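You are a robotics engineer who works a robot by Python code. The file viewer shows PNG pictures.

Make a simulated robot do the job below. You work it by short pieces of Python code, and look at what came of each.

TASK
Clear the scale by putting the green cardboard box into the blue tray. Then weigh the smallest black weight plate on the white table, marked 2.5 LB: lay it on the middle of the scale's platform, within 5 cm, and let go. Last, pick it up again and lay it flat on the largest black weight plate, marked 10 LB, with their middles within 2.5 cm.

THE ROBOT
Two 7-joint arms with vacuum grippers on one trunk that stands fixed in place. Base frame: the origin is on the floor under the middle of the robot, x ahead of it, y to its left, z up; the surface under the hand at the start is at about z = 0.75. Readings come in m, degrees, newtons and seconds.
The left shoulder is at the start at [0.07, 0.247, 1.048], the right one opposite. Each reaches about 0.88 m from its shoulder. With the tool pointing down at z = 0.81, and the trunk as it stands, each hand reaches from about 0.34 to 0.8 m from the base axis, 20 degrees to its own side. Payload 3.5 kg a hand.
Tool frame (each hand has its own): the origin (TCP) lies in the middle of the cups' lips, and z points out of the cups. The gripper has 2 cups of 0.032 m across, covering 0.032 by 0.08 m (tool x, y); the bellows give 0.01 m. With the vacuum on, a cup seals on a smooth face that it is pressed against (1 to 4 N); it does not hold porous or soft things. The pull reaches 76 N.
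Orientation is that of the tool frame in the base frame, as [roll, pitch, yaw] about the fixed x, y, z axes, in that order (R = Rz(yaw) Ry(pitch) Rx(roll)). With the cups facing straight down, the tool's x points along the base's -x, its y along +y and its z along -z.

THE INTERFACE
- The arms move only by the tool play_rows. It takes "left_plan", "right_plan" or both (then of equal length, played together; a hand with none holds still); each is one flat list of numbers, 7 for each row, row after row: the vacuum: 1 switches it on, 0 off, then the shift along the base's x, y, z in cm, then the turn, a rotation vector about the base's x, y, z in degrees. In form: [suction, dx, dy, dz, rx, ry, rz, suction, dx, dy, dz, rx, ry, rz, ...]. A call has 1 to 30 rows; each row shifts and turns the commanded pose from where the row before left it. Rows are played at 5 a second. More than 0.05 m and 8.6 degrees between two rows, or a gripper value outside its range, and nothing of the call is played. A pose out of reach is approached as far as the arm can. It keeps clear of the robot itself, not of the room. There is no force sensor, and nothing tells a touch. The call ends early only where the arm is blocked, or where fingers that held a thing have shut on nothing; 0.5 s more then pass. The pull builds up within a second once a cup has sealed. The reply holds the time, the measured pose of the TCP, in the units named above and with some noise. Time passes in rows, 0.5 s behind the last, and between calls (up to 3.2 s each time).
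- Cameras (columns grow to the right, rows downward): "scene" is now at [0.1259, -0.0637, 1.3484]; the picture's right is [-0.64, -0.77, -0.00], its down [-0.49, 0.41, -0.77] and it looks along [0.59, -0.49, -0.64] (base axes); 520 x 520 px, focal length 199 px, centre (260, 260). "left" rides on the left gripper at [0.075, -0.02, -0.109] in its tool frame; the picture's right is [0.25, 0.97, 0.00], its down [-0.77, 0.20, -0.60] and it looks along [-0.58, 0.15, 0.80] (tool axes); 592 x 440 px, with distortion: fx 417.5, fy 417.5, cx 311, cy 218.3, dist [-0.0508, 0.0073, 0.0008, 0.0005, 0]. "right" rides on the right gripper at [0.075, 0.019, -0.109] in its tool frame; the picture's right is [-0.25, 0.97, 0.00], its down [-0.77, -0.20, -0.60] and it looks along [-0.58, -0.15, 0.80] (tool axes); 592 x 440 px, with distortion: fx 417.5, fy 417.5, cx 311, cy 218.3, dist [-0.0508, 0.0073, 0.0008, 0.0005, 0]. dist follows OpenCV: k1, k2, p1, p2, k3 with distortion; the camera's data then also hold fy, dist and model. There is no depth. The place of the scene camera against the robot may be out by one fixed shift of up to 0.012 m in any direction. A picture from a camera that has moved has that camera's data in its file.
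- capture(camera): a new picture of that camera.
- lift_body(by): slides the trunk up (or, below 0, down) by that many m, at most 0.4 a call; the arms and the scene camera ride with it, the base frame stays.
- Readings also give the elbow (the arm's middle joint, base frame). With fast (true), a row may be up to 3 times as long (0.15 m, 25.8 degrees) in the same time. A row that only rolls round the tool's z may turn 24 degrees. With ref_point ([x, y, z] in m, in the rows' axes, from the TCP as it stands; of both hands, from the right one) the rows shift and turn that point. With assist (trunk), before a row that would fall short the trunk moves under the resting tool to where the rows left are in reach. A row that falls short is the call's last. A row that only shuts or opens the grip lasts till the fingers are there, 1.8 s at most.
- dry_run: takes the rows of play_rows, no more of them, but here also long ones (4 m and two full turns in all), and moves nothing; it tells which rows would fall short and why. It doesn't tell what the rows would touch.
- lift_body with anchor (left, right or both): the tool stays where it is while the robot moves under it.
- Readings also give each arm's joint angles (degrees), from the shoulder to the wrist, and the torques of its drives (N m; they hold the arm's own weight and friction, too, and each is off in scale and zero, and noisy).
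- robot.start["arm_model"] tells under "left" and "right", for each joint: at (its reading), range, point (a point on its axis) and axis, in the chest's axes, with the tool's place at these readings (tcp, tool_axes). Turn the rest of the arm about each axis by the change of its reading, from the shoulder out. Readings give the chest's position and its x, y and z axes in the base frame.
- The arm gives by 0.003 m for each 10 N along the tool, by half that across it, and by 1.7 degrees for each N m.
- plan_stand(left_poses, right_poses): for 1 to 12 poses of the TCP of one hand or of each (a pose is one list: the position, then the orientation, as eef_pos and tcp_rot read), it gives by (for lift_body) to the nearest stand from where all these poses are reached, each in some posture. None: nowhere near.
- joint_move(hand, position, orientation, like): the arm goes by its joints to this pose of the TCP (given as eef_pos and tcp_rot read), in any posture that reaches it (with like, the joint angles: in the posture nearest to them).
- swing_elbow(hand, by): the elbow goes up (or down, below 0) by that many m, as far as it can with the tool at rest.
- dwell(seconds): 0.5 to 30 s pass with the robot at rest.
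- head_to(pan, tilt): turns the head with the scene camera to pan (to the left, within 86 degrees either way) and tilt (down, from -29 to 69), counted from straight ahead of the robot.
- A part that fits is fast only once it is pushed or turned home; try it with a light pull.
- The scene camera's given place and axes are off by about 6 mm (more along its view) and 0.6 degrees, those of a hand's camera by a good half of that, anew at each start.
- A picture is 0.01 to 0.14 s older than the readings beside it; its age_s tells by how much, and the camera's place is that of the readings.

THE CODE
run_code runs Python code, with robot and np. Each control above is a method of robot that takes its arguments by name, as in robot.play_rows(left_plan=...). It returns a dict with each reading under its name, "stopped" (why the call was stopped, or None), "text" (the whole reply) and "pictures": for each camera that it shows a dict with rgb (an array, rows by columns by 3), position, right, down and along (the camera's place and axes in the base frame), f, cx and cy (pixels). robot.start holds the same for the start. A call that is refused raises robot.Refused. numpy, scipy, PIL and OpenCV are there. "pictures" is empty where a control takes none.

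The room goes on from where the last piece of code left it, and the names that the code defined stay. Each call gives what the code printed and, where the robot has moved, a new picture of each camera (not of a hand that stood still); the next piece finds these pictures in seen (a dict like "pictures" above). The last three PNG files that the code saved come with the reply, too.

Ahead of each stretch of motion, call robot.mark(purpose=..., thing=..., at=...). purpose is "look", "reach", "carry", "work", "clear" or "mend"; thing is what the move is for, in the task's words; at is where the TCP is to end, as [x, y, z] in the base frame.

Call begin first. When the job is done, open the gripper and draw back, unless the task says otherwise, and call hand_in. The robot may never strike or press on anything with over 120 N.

Request:
begin()

```text
The code runs in /workdir/runs/start0.
clock: 0.0
left_eef_pos: [0.5288, -0.0233, 1.0861]
left_tcp_rot: [180.0, 0.0, 179.9]
left_joint angles: [149.4, -11.9, 40.9, 73.5, 39.4, -71.7, 3.0]
left_joint torques: [18.55, 5.27, 1.21, -8.21, -0.02, 0.0, 0.0]
left_elbow: [0.2657, 0.1529, 1.333]
right_eef_pos: [0.3896, -0.5193, 0.9906]
right_tcp_rot: [180.0, 0.0, 179.9]
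right_joint angles: [164.9, 11.8, -39.3, 111.4, -1.1, -49.5, -39.9]
right_joint torques: [10.09, -7.53, 0.07, -6.41, 0.08, 0.04, 0.01]
right_elbow: [0.1844, -0.3393, 1.3766]
trunk travel left (down, up): [-0.543, 0.297]
chest position: [-0.0004, -0.0006, 1.0474]
chest axes: [[1.0, -0.0002, -0.0001], [0.0002, 1.0, 0.0002], [0.0001, -0.0002, 1.0]]
head pan, tilt: [-39.9, 39.8]
at 0 s; pictures: scene, right, left
```

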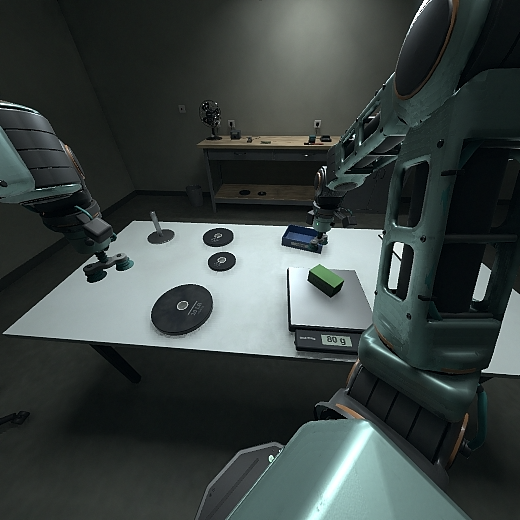

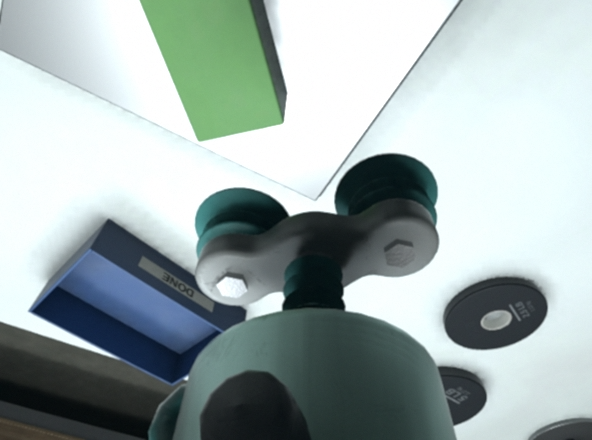

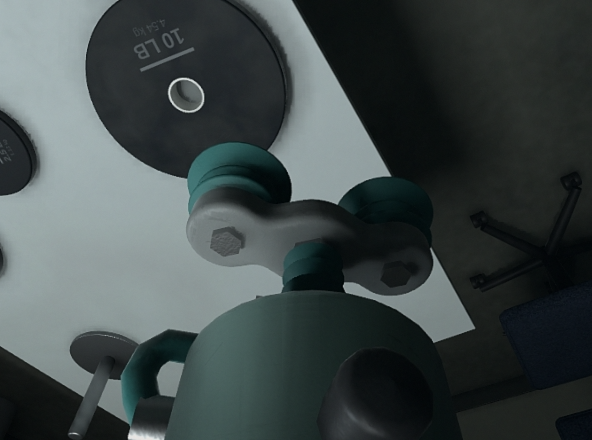

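```python
from PIL import Image
import cv2
st=robot.start
print(st.keys())
for k,v in st['pictures'].items():
    print(k,{a:(b if a!='rgb' else b.shape) for a,b in v.items()})
print(st['arm_model'])
def save(img,name,box=None,s=3,gamma=1.0):
    im=img
    if box: im=im[box[1]:box[3],box[0]:box[2]]
    im=(255*(im/255.)**gamma).astype(np.uint8)
    Image.fromarray(im).resize((im.shape[1]*s,im.shape[0]*s),Image.BICUBIC).save(name)
P0=st['pictures']
save(P0['scene']['rgb'],'s.png',(130,190,400,380),5,0.8)
save(P0['right']['rgb'],'r.png',None,2)
save(P0['left']['rgb'],'l.png',None,2,0.7)
```

```text
dict_keys(['stopped', 'text', 'clock', 'left_eef_pos', 'left_tcp_rot', 'left_joint angles', 'left_joint torques', 'left_elbow', 'right_eef_pos', 'right_tcp_rot', 'right_joint angles', 'right_joint torques', 'right_elbow', 'trunk travel left (down, up)', 'chest position', 'chest axes', 'head pan, tilt', 'pictures', 'arm_model'])
scene {'position': array([ 0.1259, -0.0637,  1.3484]), 'right': array([-6.420e-01, -7.667e-01, -1.000e-04]), 'down': array([-0.491 ,  0.4112, -0.768 ]), 'along': array([ 0.5889, -0.493 , -0.6404]), 'f': 198.6, 'cx': 260.0, 'cy': 260.0, 'age_s': 0.023, 'rgb': (520, 520, 3)}
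right {'position': array([ 0.315 , -0.4989,  1.0984]), 'right': array([0.2538, 0.9673, 0.002 ]), 'down': array([ 0.7699, -0.2032,  0.605 ]), 'along': array([ 0.5855, -0.1521, -0.7963]), 'f': 417.5, 'cx': 311.0, 'cy': 218.3, 'fy': 417.5, 'dist': array([-0.0508,  0.0073,  0.0008,  0.0005,  0.    ]), 'model': 'radial', 'age_s': 0.026, 'rgb': (440, 592, 3)}
left {'position': array([ 0.4537, -0.0461,  1.1959]), 'right': array([-2.509e-01,  9.680e-01, -2.000e-04]), 'down': array([0.7703, 0.1997, 0.6057]), 'along': array([ 0.5864,  0.1518, -0.7957]), 'f': 417.5, 'cx': 311.0, 'cy': 218.3, 'fy': 417.5, 'dist': array([-0.0508,  0.0073,  0.0008,  0.0005,  0.    ]), 'model': 'radial', 'age_s': 0.04, 'rgb': (440, 592, 3)}
{'left': {'at': [149.37, -11.91, 40.87, 73.52, 39.44, -71.74, 2.96], 'range': [[-66.0, 170.0], [-23.0, 147.0], [-147.0, 147.0], [2.0, 144.0], [-84.0, 84.0], [-115.0, 115.0], [-172.0, 172.0]], 'point': [[0.0699, 0.1744, 0.0], [0.0699, 0.2469, 0.0], [0.1233, 0.2248, 0.0903], [0.266, 0.1533, 0.2853], [0.4548, -0.0194, 0.2529], [0.5285, -0.0232, 0.2286], [0.5285, -0.0232, 0.1736]], 'axis': [[0.0, -1.0, 0.0002], [-0.8606, 0.0001, 0.5093], [-0.4984, 0.2062, -0.8421], [0.6426, 0.7399, -0.1991], [0.3128, -0.0161, 0.9497], [-0.0519, -0.9987, 0.0002], [-0.0001, 0.0002, 1.0]], 'slides': [False, False, False, False, False, False, False], 'tcp': [0.5285, -0.0233, 0.0386], 'tool_axes': [[-1.0, 0.0003, -0.0001], [0.0003, 1.0, -0.0002], [0.0001, -0.0002, -1.0]]}, 'right': {'at': [164.88, 11.84, -39.34, 111.44, -1.1, -49.46, -39.92], 'range': [[-66.0, 170.0], [-23.0, 147.0], [-147.0, 147.0], [2.0, 144.0], [-84.0, 84.0], [-115.0, 115.0], [-172.0, 172.0]], 'point': [[0.0699, -0.174, 0.0001], [0.0699, -0.2465, 0.0001], [0.0972, -0.2685, 0.1014], [0.1832, -0.339, 0.3275], [0.3446, -0.4807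, 0.1848], [0.3899, -0.5186, 0.1343], [0.3899, -0.5186, 0.0793]], 'axis': [[0.0, -1.0, 0.0002], [0.9654, -0.0001, -0.2607], [0.2551, -0.2049, 0.9449], [0.6533, 0.757, -0.0122], [-0.498, 0.4176, -0.76], [-0.6423, -0.7665, -0.0003], [0.0003, 0.0001, -1.0]], 'slides': [False, False, False, False, False, False, False], 'tcp': [0.3899, -0.5186, -0.0557], 'tool_axes': [[-1.0, 0.0007, -0.0003], [0.0007, 1.0, 0.0001], [0.0003, 0.0001, -1.0]]}}
at 0 s; pictures: s.png, r.png, l.png
```

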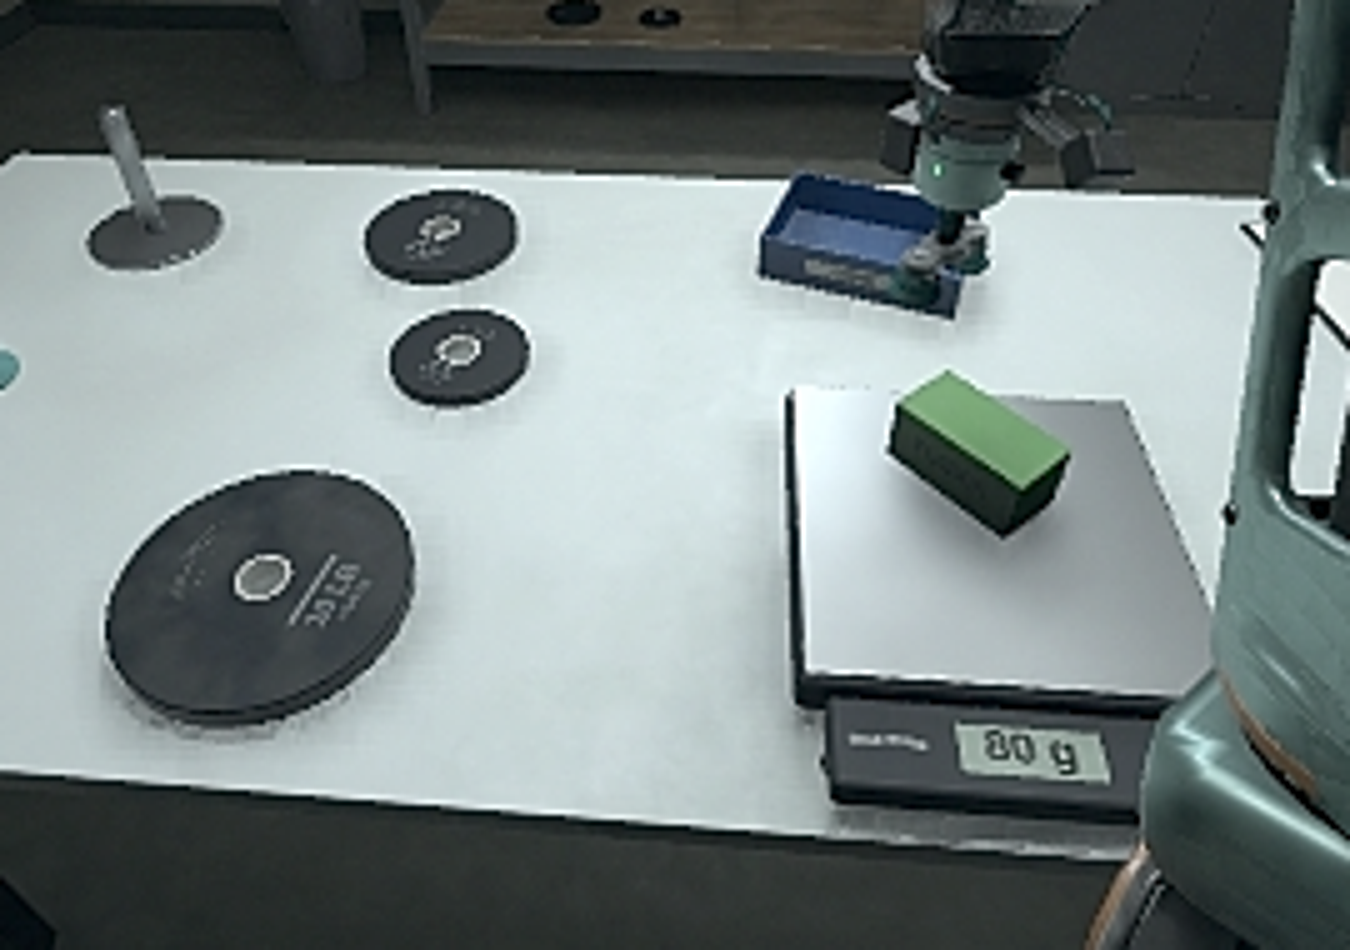

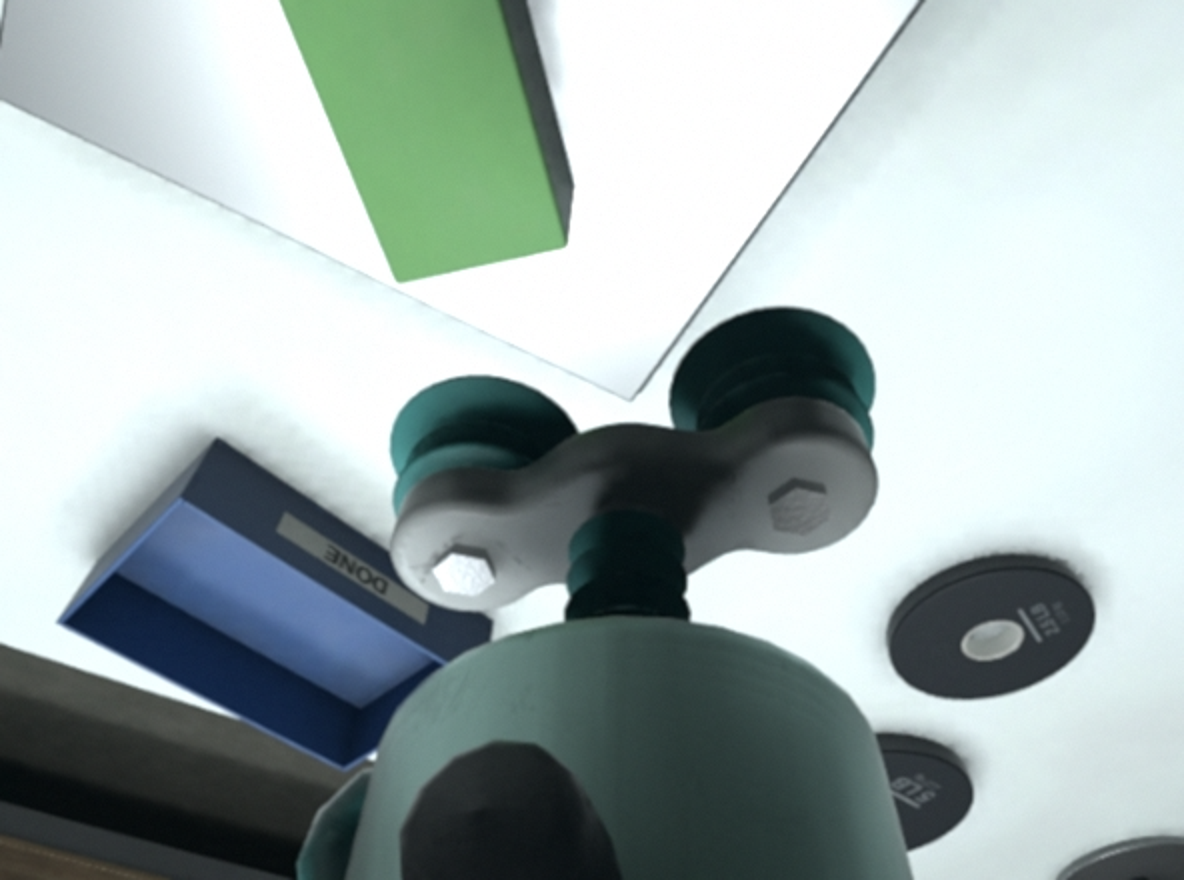

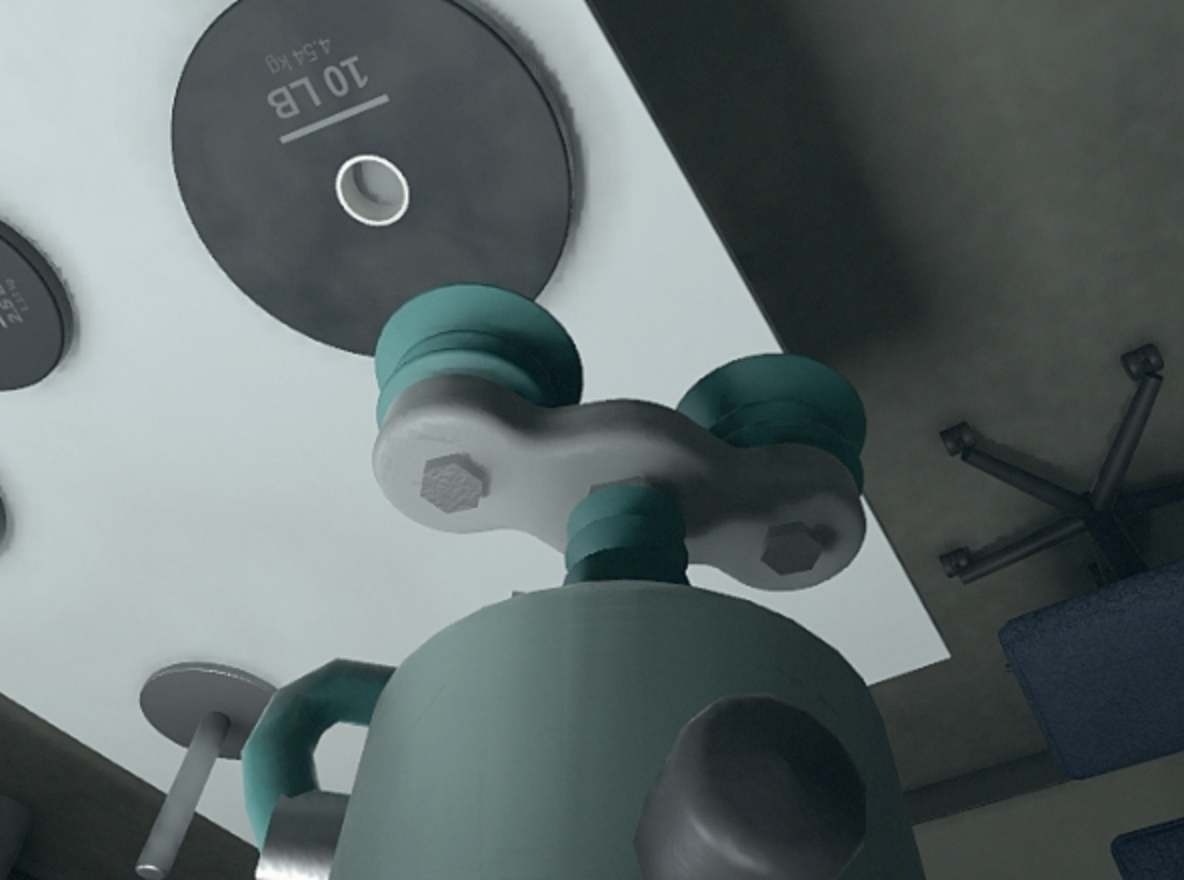

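```python
def ray(p,uv):
    u,v=uv
    if 'dist' in p and p['dist'] is not None:
        K=np.array([[p['f'],0,p['cx']],[0,p.get('fy',p['f']),p['cy']],[0,0,1]])
        x,y=cv2.undistortPoints(np.array([[[u,v]]],float),K,np.array(p['dist'],float))[0,0]
    else:
        x,y=(u-p['cx'])/p['f'],(v-p['cy'])/p['f']
    d=x*np.array(p['right'])+y*np.array(p['down'])+np.array(p['along'])
    return np.array(p['position']),d/np.linalg.norm(d)
def onz(p,uv,z):
    o,d=ray(p,uv); return o+d*(z-o[2])/d[2]
def proj(p,X):
    X=np.atleast_2d(X)-np.array(p['position'])
    x=X@p['right']/(X@p['along']); y=X@p['down']/(X@p['along'])
    if 'dist' in p:
        k1,k2,p1,p2,k3=p['dist']; r2=x*x+y*y; c=1+k1*r2+k2*r2*r2
        x,y=x*c+2*p1*x*y+p2*(r2+2*x*x), y*c+p1*(r2+2*y*y)+2*p2*x*y
    return np.c_[p['cx']+p['f']*x,p['cy']+p['f']*y]
def tri(*obs):
    A=np.zeros((3,3));b=np.zeros(3)
    rs=[ray(p,uv) for p,uv in obs]
    for o,d in rs:
        M=np.eye(3)-np.outer(d,d);A+=M;b+=M@o
    X=np.linalg.solve(A,b)
    return X.round(4),[round(float(np.linalg.norm(np.cross(X-o,d))),4) for o,d in rs]
S,R_,L_=P0['scene'],P0['right'],P0['left']
def sc(u,v): return (130+(u+.5)/5-.5,190+(v+.5)/5-.5)
def h(u,v): return ((u+.5)/2-.5,(v+.5)/2-.5)
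print('small',tri((S,sc(459,349)),(R_,h(993,640))))
print('big',tri((S,sc(263,577)),(L_,h(372,190))))
print('box far-left top',tri((S,sc(896,404)),(R_,h(566,245))))
print('box far-right top',tri((S,sc(948,371)),(R_,h(400,282))))
print('scale far-left',tri((S,sc(795,388)),(R_,h(631,400))))
print('tray near-left top',tri((S,sc(762,234)),(R_,h(490,690))))
print('tray far-left top',tri((S,sc(799,175)),(R_,h(345,769))))
print('tray near-right bot',tri((S,sc(953,317)),(R_,h(218,438))))
print('table corner',tri((S,(3,333)),(L_,h(950,657))))
print('peg top',tri((S,sc(113,111)),(L_,h(151,870))))
for n,uv in dict(a=(896,404),b=(948,371),c=(1070,452),d=(1020,489)).items(): print('box',n,onz(S,sc(*uv),0.85))
```

```text
small (array([ 0.7778, -0.3786,  0.7641]), [0.0021, 0.0021])
big (array([ 0.6409, -0.1336,  0.773 ]), [0.0004, 0.0004])
box far-left top (array([ 0.4189, -0.5434,  0.8534]), [0.0016, 0.0016])
box far-right top (array([ 0.4147, -0.5971,  0.8587]), [0.0012, 0.0012])
scale far-left (array([ 0.5183, -0.5475,  0.7984]), [0.0012, 0.0012])
tray near-left top (array([ 0.686 , -0.6742,  0.8105]), [0.003, 0.003])
tray far-left top (array([ 0.7627, -0.8085,  0.7946]), [0.0019, 0.0019])
tray near-right bot (array([ 0.5052, -0.7521,  0.777 ]), [0.0036, 0.0036])
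table corner (array([0.9318, 0.3601, 0.7527]), [0.0039, 0.0039])
peg top (array([ 1.182 , -0.2402,  0.8947]), [0.0, 0.0])
box a [ 0.42278022 -0.54688263  0.85      ]
box b [ 0.4211809 -0.6066435  0.85     ]
box c [ 0.31282592 -0.60136356  0.85      ]
box d [ 0.31502981 -0.54474419  0.85      ]
at 0 s; pictures: none, as the robot has not moved
```

```python
def cap(c,n=6):
    ps=[robot.capture(camera=c)['pictures'][c] for _ in range(n)]
    p=dict(ps[-1]); p['rgb']=np.mean([q['rgb'].astype(float) for q in ps],0).round().astype(np.uint8)
    for k in ('position','right','down','along'): p[k]=np.mean([q[k] for q in ps],0)
    return p
S=cap('scene');R_=cap('right');L_=cap('left')
for p in (S,R_,L_): print(p['position'],p['along'])
save(S['rgb'],'s.png',(270,210,380,340),10,0.7)
save(R_['rgb'],'r.png',(10,200,280,400),5,0.7)
save(R_['rgb'],'r2.png',(420,260,570,430),7,0.6)
print(robot.capture(camera='scene')['text'])
```

```text
[ 0.1259 -0.0637  1.3484] [ 0.5889 -0.493  -0.6404]
[ 0.315  -0.4989  1.0984] [ 0.5855 -0.1521 -0.7963]
[ 0.4537 -0.0461  1.1959] [ 0.5864  0.1518 -0.7957]
taken
at 0 s; pictures: s.png, r.png, r2.png
```

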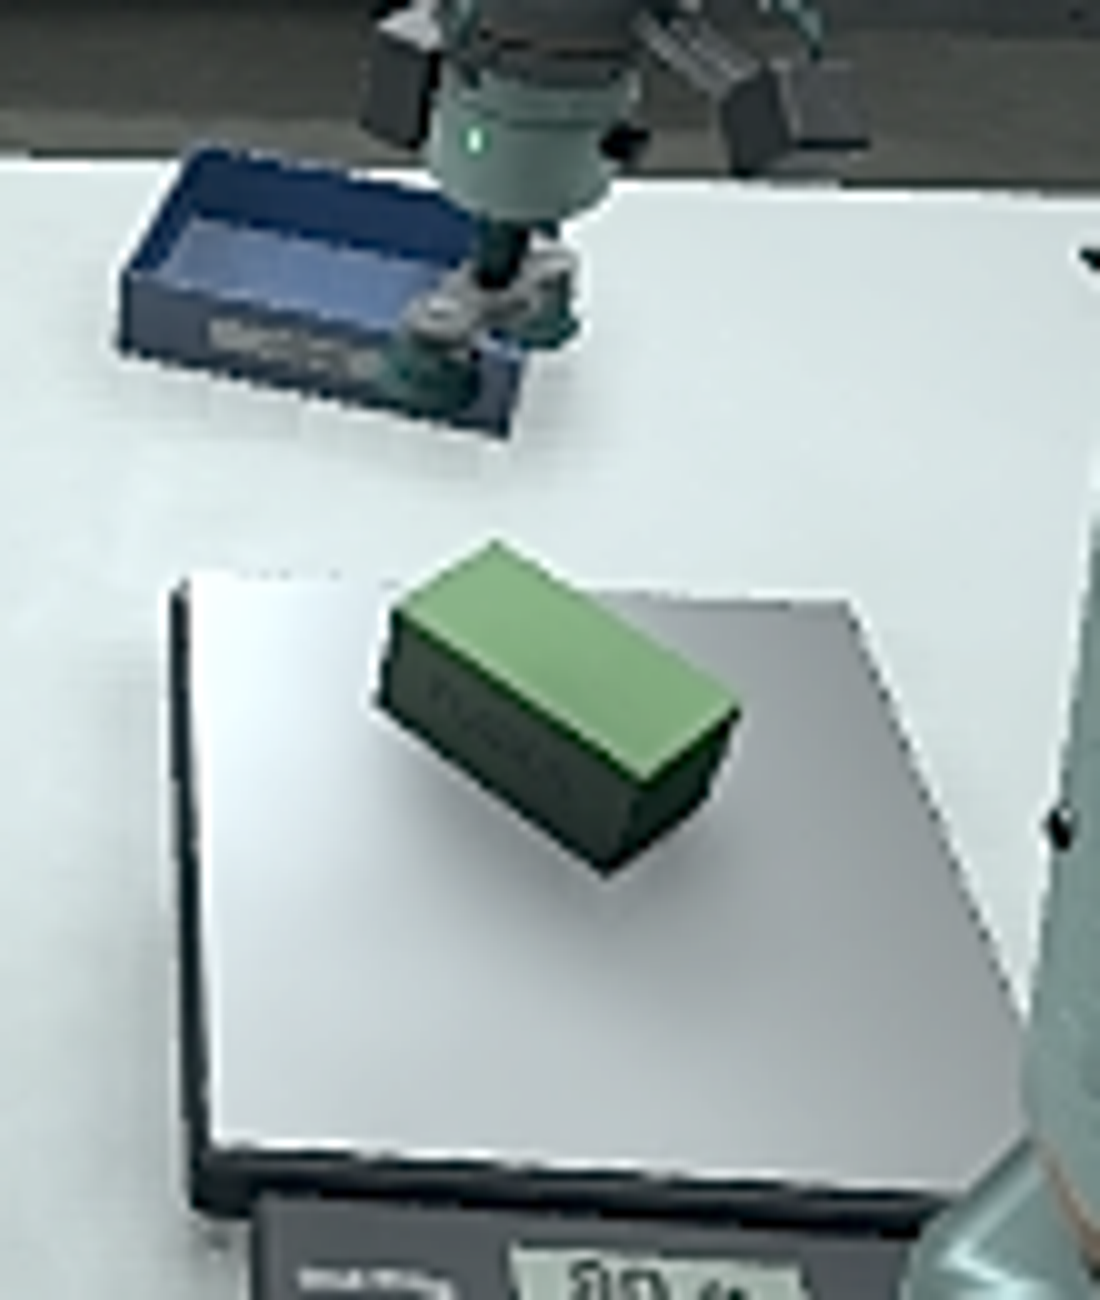

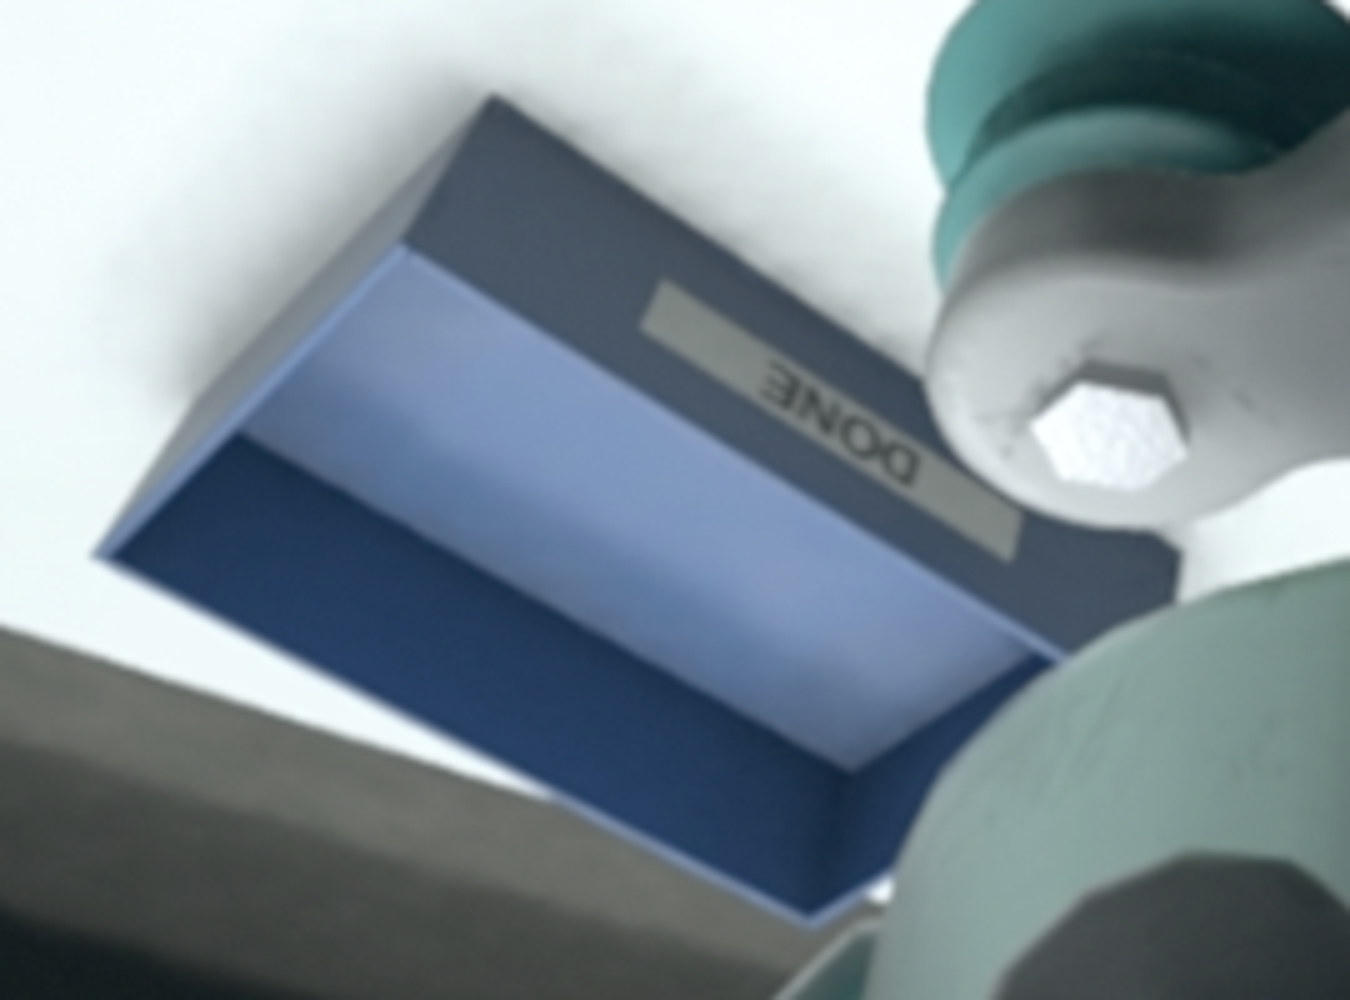

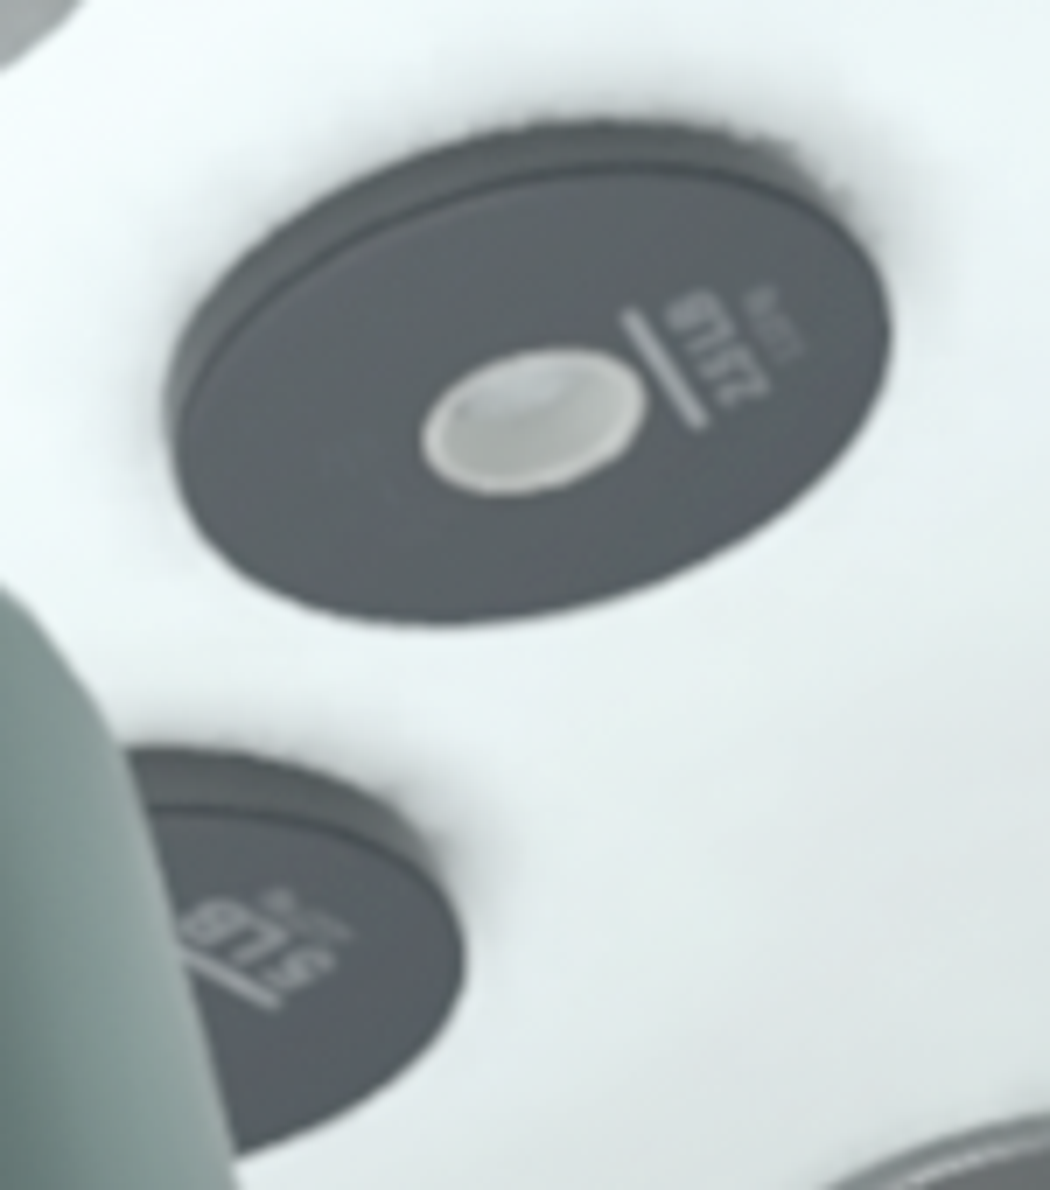

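```python
np.set_printoptions(precision=4,suppress=True,linewidth=150)
def cr(x0,y0,s): return lambda u,v:(x0+(u+.5)/s-.5,y0+(v+.5)/s-.5)
s1=cr(270,210,10); r1=cr(10,200,5); r2=cr(420,260,7)
print('tray bottom NR',onz(R_,r1(493,92),.75),onz(S,s1(508,440),.75),tri((R_,r1(493,92)),(S,s1(508,440))))
print('tray bottom NL',onz(R_,r1(1182,545),.75),onz(S,s1(117,352),.75),tri((R_,r1(1182,545)),(S,s1(117,352))))
print('tray inner floor FL',onz(R_,r1(850,772),.753),onz(S,s1(195,220),.753))
for z in (.79,.80,.81):
    print(z,'top NR',onz(R_,r1(402,243),z),'FR',onz(R_,r1(92,555),z),'FL',onz(R_,r1(808,928),z),'| S: FL',onz(S,s1(197,146),z),'NL',onz(S,s1(122,268),z))
print('box')
for n,uv in dict(a=(394,607),b=(496,539),c=(742,708),d=(644,783)).items(): print(n,onz(S,s1(*uv),0.853))
for n,uv in dict(a=(376,702),d=(606,878),c=(707,800)).items(): print(n,onz(S,s1(*uv),0.798))
for uv in [(566,245),(400,282),(280,0),(500,0)]: print(onz(R_,h(*uv),.853))
print('bot',onz(R_,h(574,186),.798))
print('scale')
for uv in [(187,577),(850,603),(212,1146),(950,1192),(1020,1015)]: print(onz(S,s1(*uv),.798))
for uv in [(631,400),(0,100),(918,0)]: print(onz(R_,h(*uv),.798))
print('plate')
def circ(P):
    A=np.c_[2*P[:,0],2*P[:,1],np.ones(len(P))]; s=np.linalg.lstsq(A,(P[:,:2]**2).sum(1),rcond=None)[0]
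    r=np.sqrt(s[2]+s[0]**2+s[1]**2); return s[:2],r,np.std(np.hypot(*(P[:,:2]-s[:2]).T))
print(circ(np.array([onz(R_,r2(*uv),.764) for uv in [(175,450),(300,265),(450,195),(620,165),(800,205),(892,340),(800,505),(640,595),(430,630),(250,580)]])))
print(circ(np.array([onz(R_,r2(*uv),.764) for uv in [(420,437),(470,372),(570,347),(648,400),(600,468),(505,496)]])))
for pose in [[.75,-.37,.764,180,0,170],[.74,-.37,.764,180,0,170],[.76,-.37,.764,180,0,170],[.62,-.78,.81,180,0,205],[.60,-.75,.81,180,0,205],[.60,-.13,.79,180,0,180]]:
    print(pose,robot.plan_stand(right_poses=[pose])['text'])
```

```text
tray bottom NR [ 0.5158 -0.773   0.75  ] [ 0.5243 -0.7825  0.75  ] (array([ 0.5073, -0.7572,  0.7705]), [0.0029, 0.0029])
tray bottom NL [ 0.6883 -0.6808  0.75  ] [ 0.7001 -0.688   0.75  ] (array([ 0.6924, -0.682 ,  0.7519]), [0.0043, 0.0043])
tray inner floor FL [ 0.7522 -0.8028  0.753 ] [ 0.7605 -0.8091  0.753 ]
0.79 top NR [ 0.5216 -0.7799  0.79  ] FR [ 0.5872 -0.9055  0.79  ] FL [ 0.7682 -0.8133  0.79  ] | S: FL [ 0.7747 -0.8206  0.79  ] NL [ 0.7129 -0.7004  0.79  ]
0.8 top NR [ 0.5149 -0.7708  0.8   ] FR [ 0.5784 -0.8923  0.8   ] FL [ 0.7535 -0.8031  0.8   ] | S: FL [ 0.763 -0.807  0.8  ] NL [ 0.7024 -0.689   0.8   ]
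0.81 top NR [ 0.5082 -0.7617  0.81  ] FR [ 0.5696 -0.8792  0.81  ] FL [ 0.7388 -0.7929  0.81  ] | S: FL [ 0.7514 -0.7935  0.81  ] NL [ 0.6919 -0.6776  0.81  ]
box
a [ 0.4212 -0.545   0.853 ]
b [ 0.4208 -0.6049  0.853 ]
c [ 0.3104 -0.597   0.853 ]
d [ 0.312 -0.541  0.853]
a [ 0.4236 -0.5506  0.798 ]
d [ 0.3151 -0.5451  0.798 ]
c [ 0.3129 -0.6046  0.798 ]
[ 0.4174 -0.5437  0.853 ]
[ 0.4157 -0.5996  0.853 ]
[ 0.3294 -0.5973  0.853 ]
[ 0.3453 -0.5402  0.853 ]
bot [ 0.4186 -0.544   0.798 ]
scale
[ 0.5208 -0.5471  0.798 ]
[ 0.3359 -0.7431  0.798 ]
[ 0.3309 -0.3604  0.798 ]
[ 0.1751 -0.5218  0.798 ]
[ 0.193 -0.601  0.798]
[ 0.5171 -0.5475  0.798 ]
[ 0.3338 -0.7319  0.798 ]
[ 0.3863 -0.4168  0.798 ]
plate
(array([ 0.7724, -0.38  ]), np.float64(0.06354462192663907), np.float64(0.0008614519100164245))
(array([ 0.7748, -0.3795]), np.float64(0.02047448931622313), np.float64(0.0002890084342665717))
[0.75, -0.37, 0.764, 180, 0, 170] by: None
[0.74, -0.37, 0.764, 180, 0, 170] by: None
[0.76, -0.37, 0.764, 180, 0, 170] by: None
[0.62, -0.78, 0.81, 180, 0, 205] by: None
[0.6, -0.75, 0.81, 180, 0, 205] by: None
[0.6, -0.13, 0.79, 180, 0, 180] by: 0.0
at 0 s; pictures: scene
```

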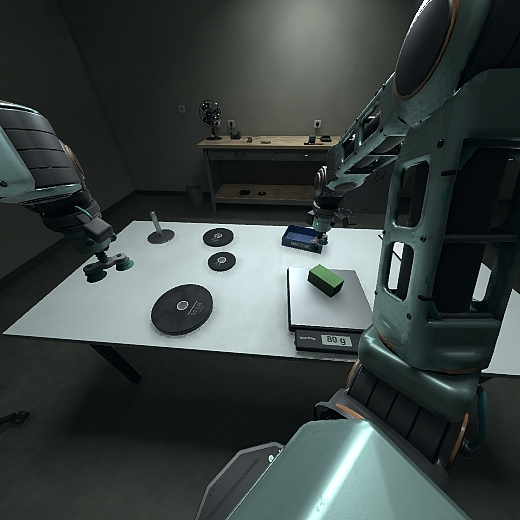

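```python
from scipy.spatial.transform import Rotation as Rot
from scipy.optimize import minimize, least_squares
AM=st['arm_model']
def fk(q,hand='right',pts=False):
    m=AM[hand]; R=np.eye(3); t=np.zeros(3); out=[]
    for i in range(7):
        a=np.array(m['axis'][i]);a/=np.linalg.norm(a); p=np.array(m['point'][i])
        out.append(R@p+t)
        Ri=Rot.from_rotvec(a*np.radians(q[i]-m['at'][i])).as_matrix()
        t=t+R@(p-Ri@p); R=R@Ri
    T=R@np.array(m['tcp'])+t; RR=R@np.array(m['tool_axes']).T
    return (T,RR,np.array(out)) if pts else (T,RR)
q0=np.array(AM['right']['at'])
for e in (2,5,10,15,20,25,30,40):
    q=q0.copy();q[3]=e; T,RR,p=fk(q,pts=True); print(e,np.linalg.norm(p[5]-p[1]))
sh=np.array([.0695,-.247])
def ps(pose):
    r=robot.plan_stand(right_poses=[list(map(float,pose))]); return r['text']
u=np.array([.774,-.38])-sh; print(np.linalg.norm(u)); u/=np.linalg.norm(u)
for d in (.64,.65,.66,.665,.67,.675,.68,.685,.69):
    print(d,sh+u*d,ps([*(sh+u*d),.764,180,0,170]))
```

```text
2 0.6918912402605774
5 0.6929667356758273
10 0.693704839645927
15 0.6931239544902622
20 0.6912251897800099
25 0.6880121725089953
30 0.6834910404562192
40 0.6705614651908854
0.7169443841749512
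0.64 [ 0.6984 -0.3657] by: -0.1
0.65 [ 0.7082 -0.3676] by: -0.1
0.66 [ 0.718  -0.3694] by: None
0.665 [ 0.723  -0.3704] by: None
0.67 [ 0.7279 -0.3713] by: None
0.675 [ 0.7328 -0.3722] by: None
0.68 [ 0.7377 -0.3731] by: None
0.685 [ 0.7426 -0.3741] by: None
0.69 [ 0.7475 -0.375 ] by: None
at 0 s; pictures: scene
```

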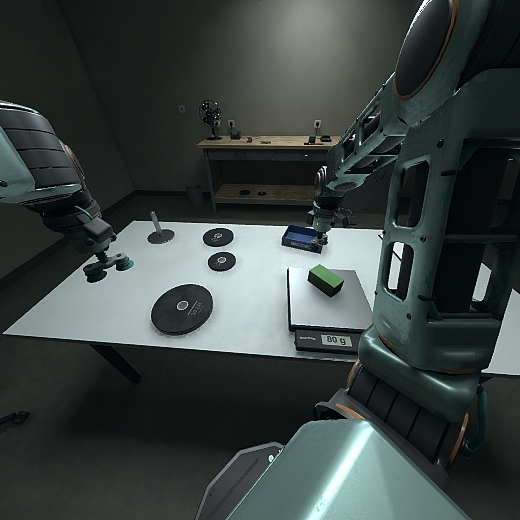

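```python
p0=np.array(st['right_eef_pos'])
for tgt,rv in [([.74,-.373,.80],[0,0,-10]),([.735,-.372,.86],[0,0,-10]),([.745,-.373,.86],[0,0,-10]),([.755,-.373,.86],[0,0,-10]),([.62,-.77,.86],[0,0,-60])]:
    r=robot.dry_run(right_plan=[0,*((np.array(tgt)-p0)*100),*rv]); print(tgt,r['text'],'\n')
```

```text
[0.74, -0.373, 0.8] every row is in reach 

[0.735, -0.372, 0.86] every row is in reach 

[0.745, -0.373, 0.86] every row is in reach 

[0.755, -0.373, 0.86] right hand would fall short: row 1 (row 1: the arm is stretched; short by 0.005 m and 0.0 degrees; no clear posture reaches the last pose from here; it does with the tool turned by [17.0, -25.0, 0.0] degrees about the base axes; with assist the robot looks for a place from which the rows are in reach) 

[0.62, -0.77, 0.86] right hand would fall short: row 1 (row 1: the arm is stretched; short by 0.07 m and 12.0 degrees; no clear posture reaches the last pose from here; with assist the robot looks for a place from which the rows are in reach)
at 0 s; pictures: scene
```

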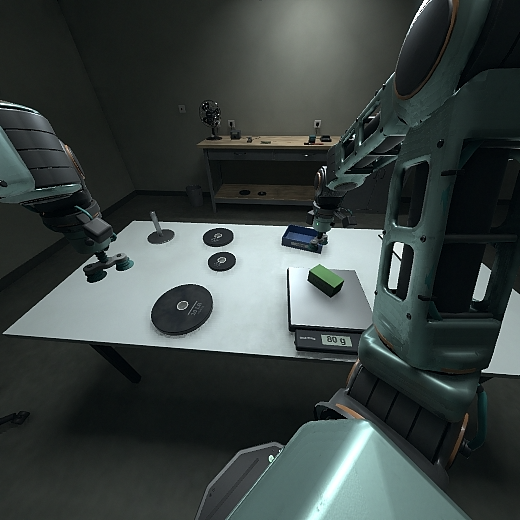

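```python
Rdown=Rot.from_euler('xyz',[180,0,180],degrees=True)
def Ry(yaw): return Rot.from_euler('z',yaw,degrees=True)*Rdown
cmd={'p':np.array([.3896,-.5192,.991]),'R':Ry(-0.05)}
def rows_between(poses,suc):
    out=[];p,R=cmd['p'],cmd['R']
    for i,(pp,RR) in enumerate(poses):
        s=suc[i] if hasattr(suc,'__len__') else suc
        out+= [float(s),*map(float,(np.array(pp)-p)*100),*map(float,(RR*R.inv()).as_rotvec(degrees=True))]
        p,R=np.array(pp),RR
    return out
def dry(poses): return robot.dry_run(right_plan=rows_between(poses,0))['text']
ta=np.radians(27.4); A=np.array([np.cos(ta),np.sin(ta),0]); N=np.array([np.sin(ta),-np.cos(ta),0])
NR=np.array([.515,-.771,0])
for th in (18,20,22):
    Rt=Rot.from_rotvec(-A*np.radians(th))*Ry(27.4-90)
    pt=NR+A*.077+N*.046
    print(th,pt,Rt.apply([0,0,1]))
    print(dry([([.3625,-.5696,.90],Ry(-92.2)),([.3625,-.5696,.85],Ry(-92.2)),([.3625,-.5696,.91],Ry(-92.2)),(pt+[0,0,.90],Rt),(pt+[0,0,.815],Rt),(pt+[0,0,.89],Rt),
      ([.72,-.38,.84],Ry(-10)),([.74,-.3735,.80],Ry(-10)),([.74,-.3735,.758],Ry(-10)),([.73,-.3735,.86],Ry(-10)),([.305,-.526,.86],Ry(-42)),([.305,-.526,.81],Ry(-42)),([.305,-.526,.86],Ry(-42)),([.607,-.134,.85],Ry(0)),([.607,-.134,.785],Ry(0))]))
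def overlay(p,curves,name,box=None,s=3,gamma=.7):
    im=p['rgb']; box=box or (0,0,im.shape[1],im.shape[0])
    im=im[box[1]:box[3],box[0]:box[2]]; im=(255*(im/255.)**gamma).astype(np.uint8)
    im=cv2.resize(im,None,fx=s,fy=s,interpolation=cv2.INTER_CUBIC)
    for c in curves:
        uv=(proj(p,np.array(c))-box[:2]+.5)*s-.5
        cv2.polylines(im,[uv.round().astype(np.int32)],True,(255,0,0),1)
    Image.fromarray(im).save(name)
def ring(c,r,R=None):
    t=np.linspace(0,2*np.pi,60); v=np.c_[r*np.cos(t),r*np.sin(t),0*t]
    return np.array(c)+(v if R is None else R.apply(v))
pp=np.array([.3896,-.5192,.9908])
overlay(R_,[ring(pp+[0,s*.024,0],.016) for s in (1,-1)],'r.png',(170,130,460,330),4)
```

```text
18 [ 0.6045 -0.7764  0.    ] [ 0.1422 -0.2744 -0.9511]
right hand would fall short: row 4, 5, 6 (row 4: the arm is stretched; short by 0.007 m and 1.0 degrees; another posture of the arm reaches the last pose; with assist the robot looks for a place from which the rows are in reach)
20 [ 0.6045 -0.7764  0.    ] [ 0.1574 -0.3037 -0.9397]
every row is in reach
22 [ 0.6045 -0.7764  0.    ] [ 0.1724 -0.3326 -0.9272]
every row is in reach
at 0 s; pictures: scene, r.png
```

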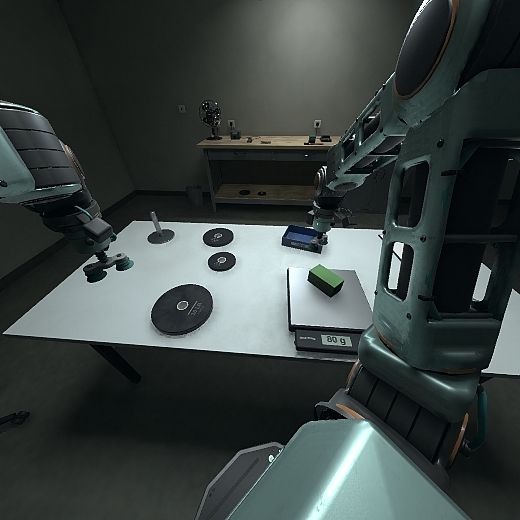

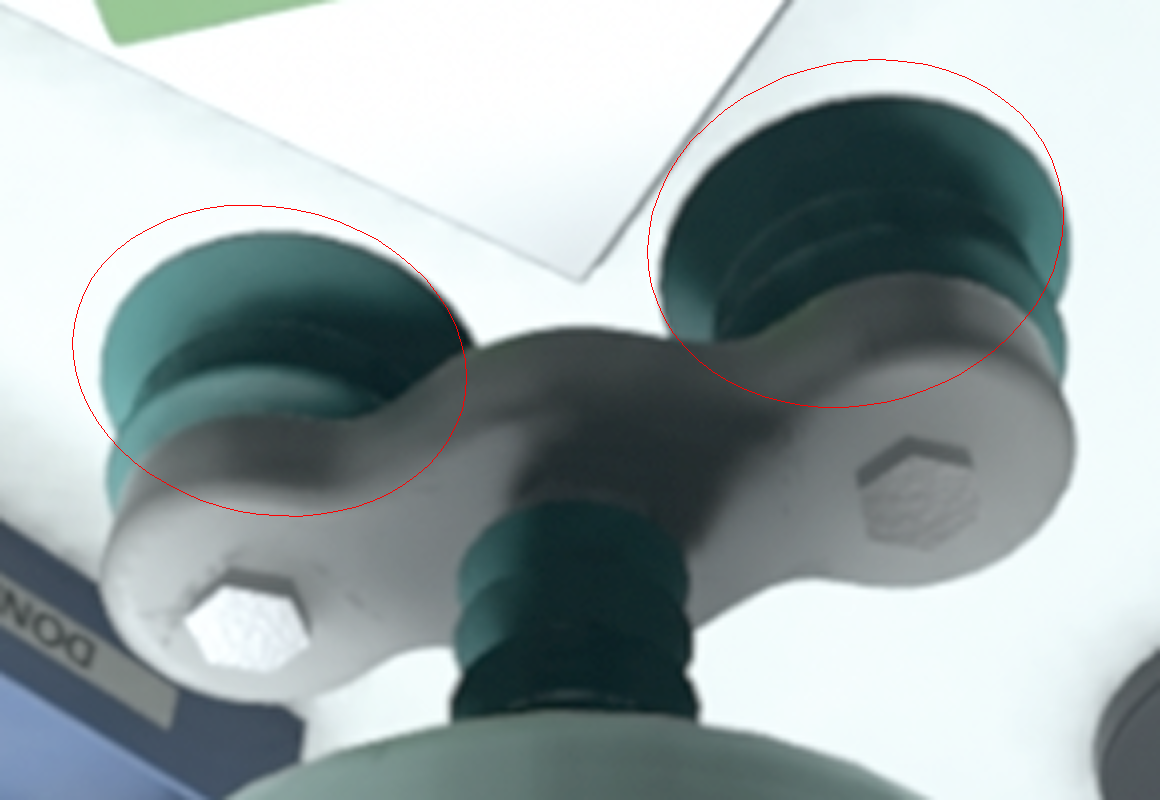

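```python
from scipy.spatial.transform import Slerp
from scipy.interpolate import BSpline
def ease(t): return .5-.5*np.cos(np.pi*t)
def bez(ctrl,s):
    ctrl=np.array(ctrl,float); n=len(ctrl); k=min(3,n-1)
    kn=np.r_[[0]*k,np.linspace(0,1,n-k+1),[1]*k]
    B=BSpline(kn,ctrl,k); u=np.linspace(0,1,400); P=B(u)
    L=np.r_[0,np.cumsum(np.linalg.norm(np.diff(P,axis=0),axis=1))]
    return B(np.interp(s*L[-1],L,u)) if L[-1]>1e-9 else B(s)
def path(ctrl,R1,n,rspan=(0,1),p0=None,R0=None):
    p0=cmd['p'] if p0 is None else p0; R0=cmd['R'] if R0 is None else R0
    s=ease(np.arange(1,n+1)/n); P=bez([p0,*ctrl],s)
    sl=Slerp([0,1],Rot.concatenate([R0,R1])); sr=np.clip((s-rspan[0])/(rspan[1]-rspan[0]),0,1)
    return [(P[i],sl(sr[i])) for i in range(n)]
def stats(poses):
    r=np.array(rows_between(poses,0)).reshape(-1,7); return len(r),np.linalg.norm(r[:,1:4],axis=1).max().round(2),np.linalg.norm(r[:,4:],axis=1).max().round(2)
def play(poses,suc):
    r=robot.play_rows(right_plan=rows_between(poses,suc))
    cmd['p'],cmd['R']=np.array(poses[-1][0]),poses[-1][1]
    print('stopped',r['stopped'],'| cmd',cmd['p'],cmd['R'].as_euler('xyz',degrees=True)); print(r['text']); return r
views={'start':(R_,st)}
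tg=[.3625,-.5696,.905]
ps_=path([tg],Ry(-92.2),17); print(stats(ps_),dry(ps_))
robot.mark(purpose='reach',thing='green cardboard box',at=[.3625,-.5696,.85])
r=play(ps_,0)
V1=cap('right'); views['hoverbox']=(V1,r); save(V1['rgb'],'r.png',None,2)
S1=cap('scene')
```

```text
(17, np.float64(0.95), np.float64(8.5)) every row is in reach
stopped None | cmd [ 0.3625 -0.5696  0.905 ] [-180.     0.    87.8]
clock: 3.7
left_eef_pos: [0.5289, -0.0237, 1.086]
left_tcp_rot: [180.0, 0.0, 179.9]
left_joint angles: [149.4, -12.0, 40.8, 73.4, 39.4, -71.8, 2.9]
left_joint torques: [18.86, 5.03, 0.98, -8.3, 0.02, -0.02, -0.01]
left_elbow: [0.2668, 0.1491, 1.3325]
right_eef_pos: [0.3639, -0.5698, 0.9054]
right_tcp_rot: [-180.0, -0.2, 87.7]
right_joint angles: [161.9, 25.4, -39.4, 111.7, 8.7, -38.0, 41.5]
right_joint torques: [9.39, -10.85, 1.34, -5.35, 0.06, 0.06, -0.01]
right_elbow: [0.1876, -0.4175, 1.3397]
right joints allow a turn about the tool's z of: [130.0, -230.0]
trunk travel left (down, up): [-0.543, 0.297]
chest position: [-0.0004, -0.0008, 1.0471]
chest axes: [[1.0, 0.0, -0.0001], [0.0, 1.0, 0.0004], [0.0001, -0.0004, 1.0]]
head pan, tilt: [-39.9, 39.8]
at 4 s; pictures: scene, right, r.png
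```

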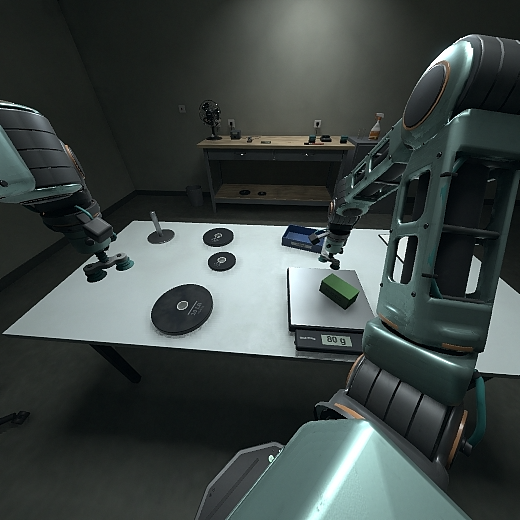

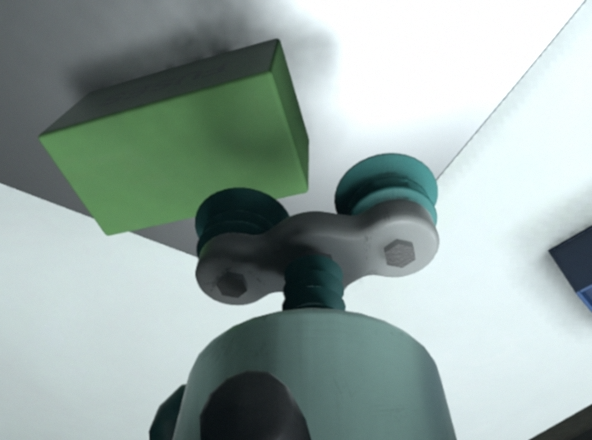

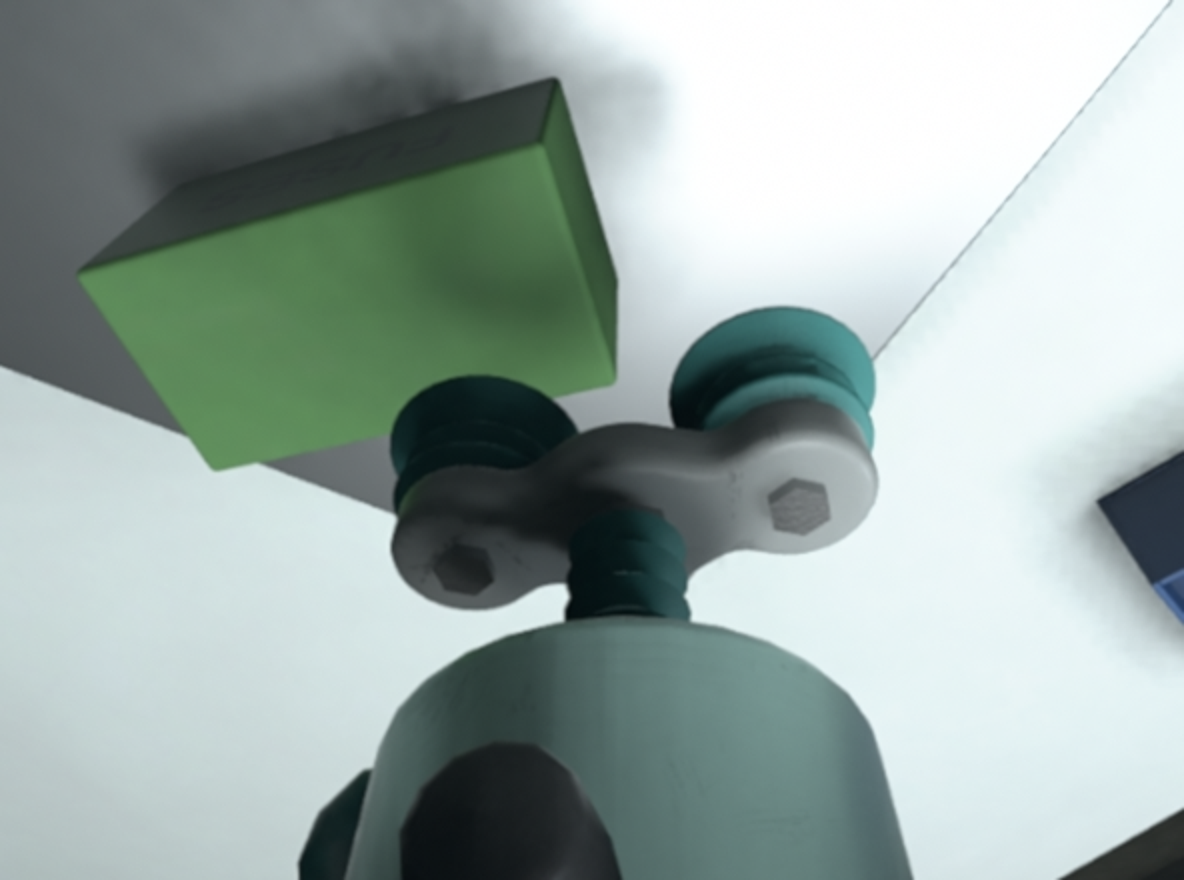

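```python
V1b=cap('right'); S1=cap('scene')
print('change since last picture',np.abs(V1b['rgb'].astype(int)-seen['right']['rgb']).max())
save(S1['rgb'],'s.png',(270,210,390,340),10,0.7)
d=np.abs(S1['rgb'].astype(int)-S['rgb']).max(2); Image.fromarray(np.clip(d*4,0,255).astype(np.uint8)).resize((1040,1040)).save('d.png')
top=[(77,273),(543,143),(616,383),(215,472)]
for uv in top: print(onz(V1,h(*uv),.853))
for uv in [(183,186),(557,76),(618,280)]: print('bot',onz(V1,h(*uv),.798))
print('tray',onz(V1,h(1097,501),.75),onz(V1,h(1152,584),.80), tri((V1,h(1097,501)),(R_,r1(493,92))),tri((V1,h(1152,584)),(R_,r1(402,243))))
```

```text
change since last picture 13
[ 0.2512 -0.5343  0.853 ]
[ 0.3568 -0.5384  0.853 ]
[ 0.354  -0.5953  0.853 ]
[ 0.2488 -0.5915  0.853 ]
bot [ 0.2501 -0.5353  0.798 ]
bot [ 0.3556 -0.539   0.798 ]
bot [ 0.3537 -0.5965  0.798 ]
tray [ 0.5122 -0.7764  0.75  ] [ 0.511  -0.7737  0.8   ] (array([ 0.5049, -0.7587,  0.7673]), [0.0009, 0.0009]) (array([ 0.505 , -0.7583,  0.8127]), [0.0012, 0.0012])
at 4 s; pictures: s.png, d.png
```

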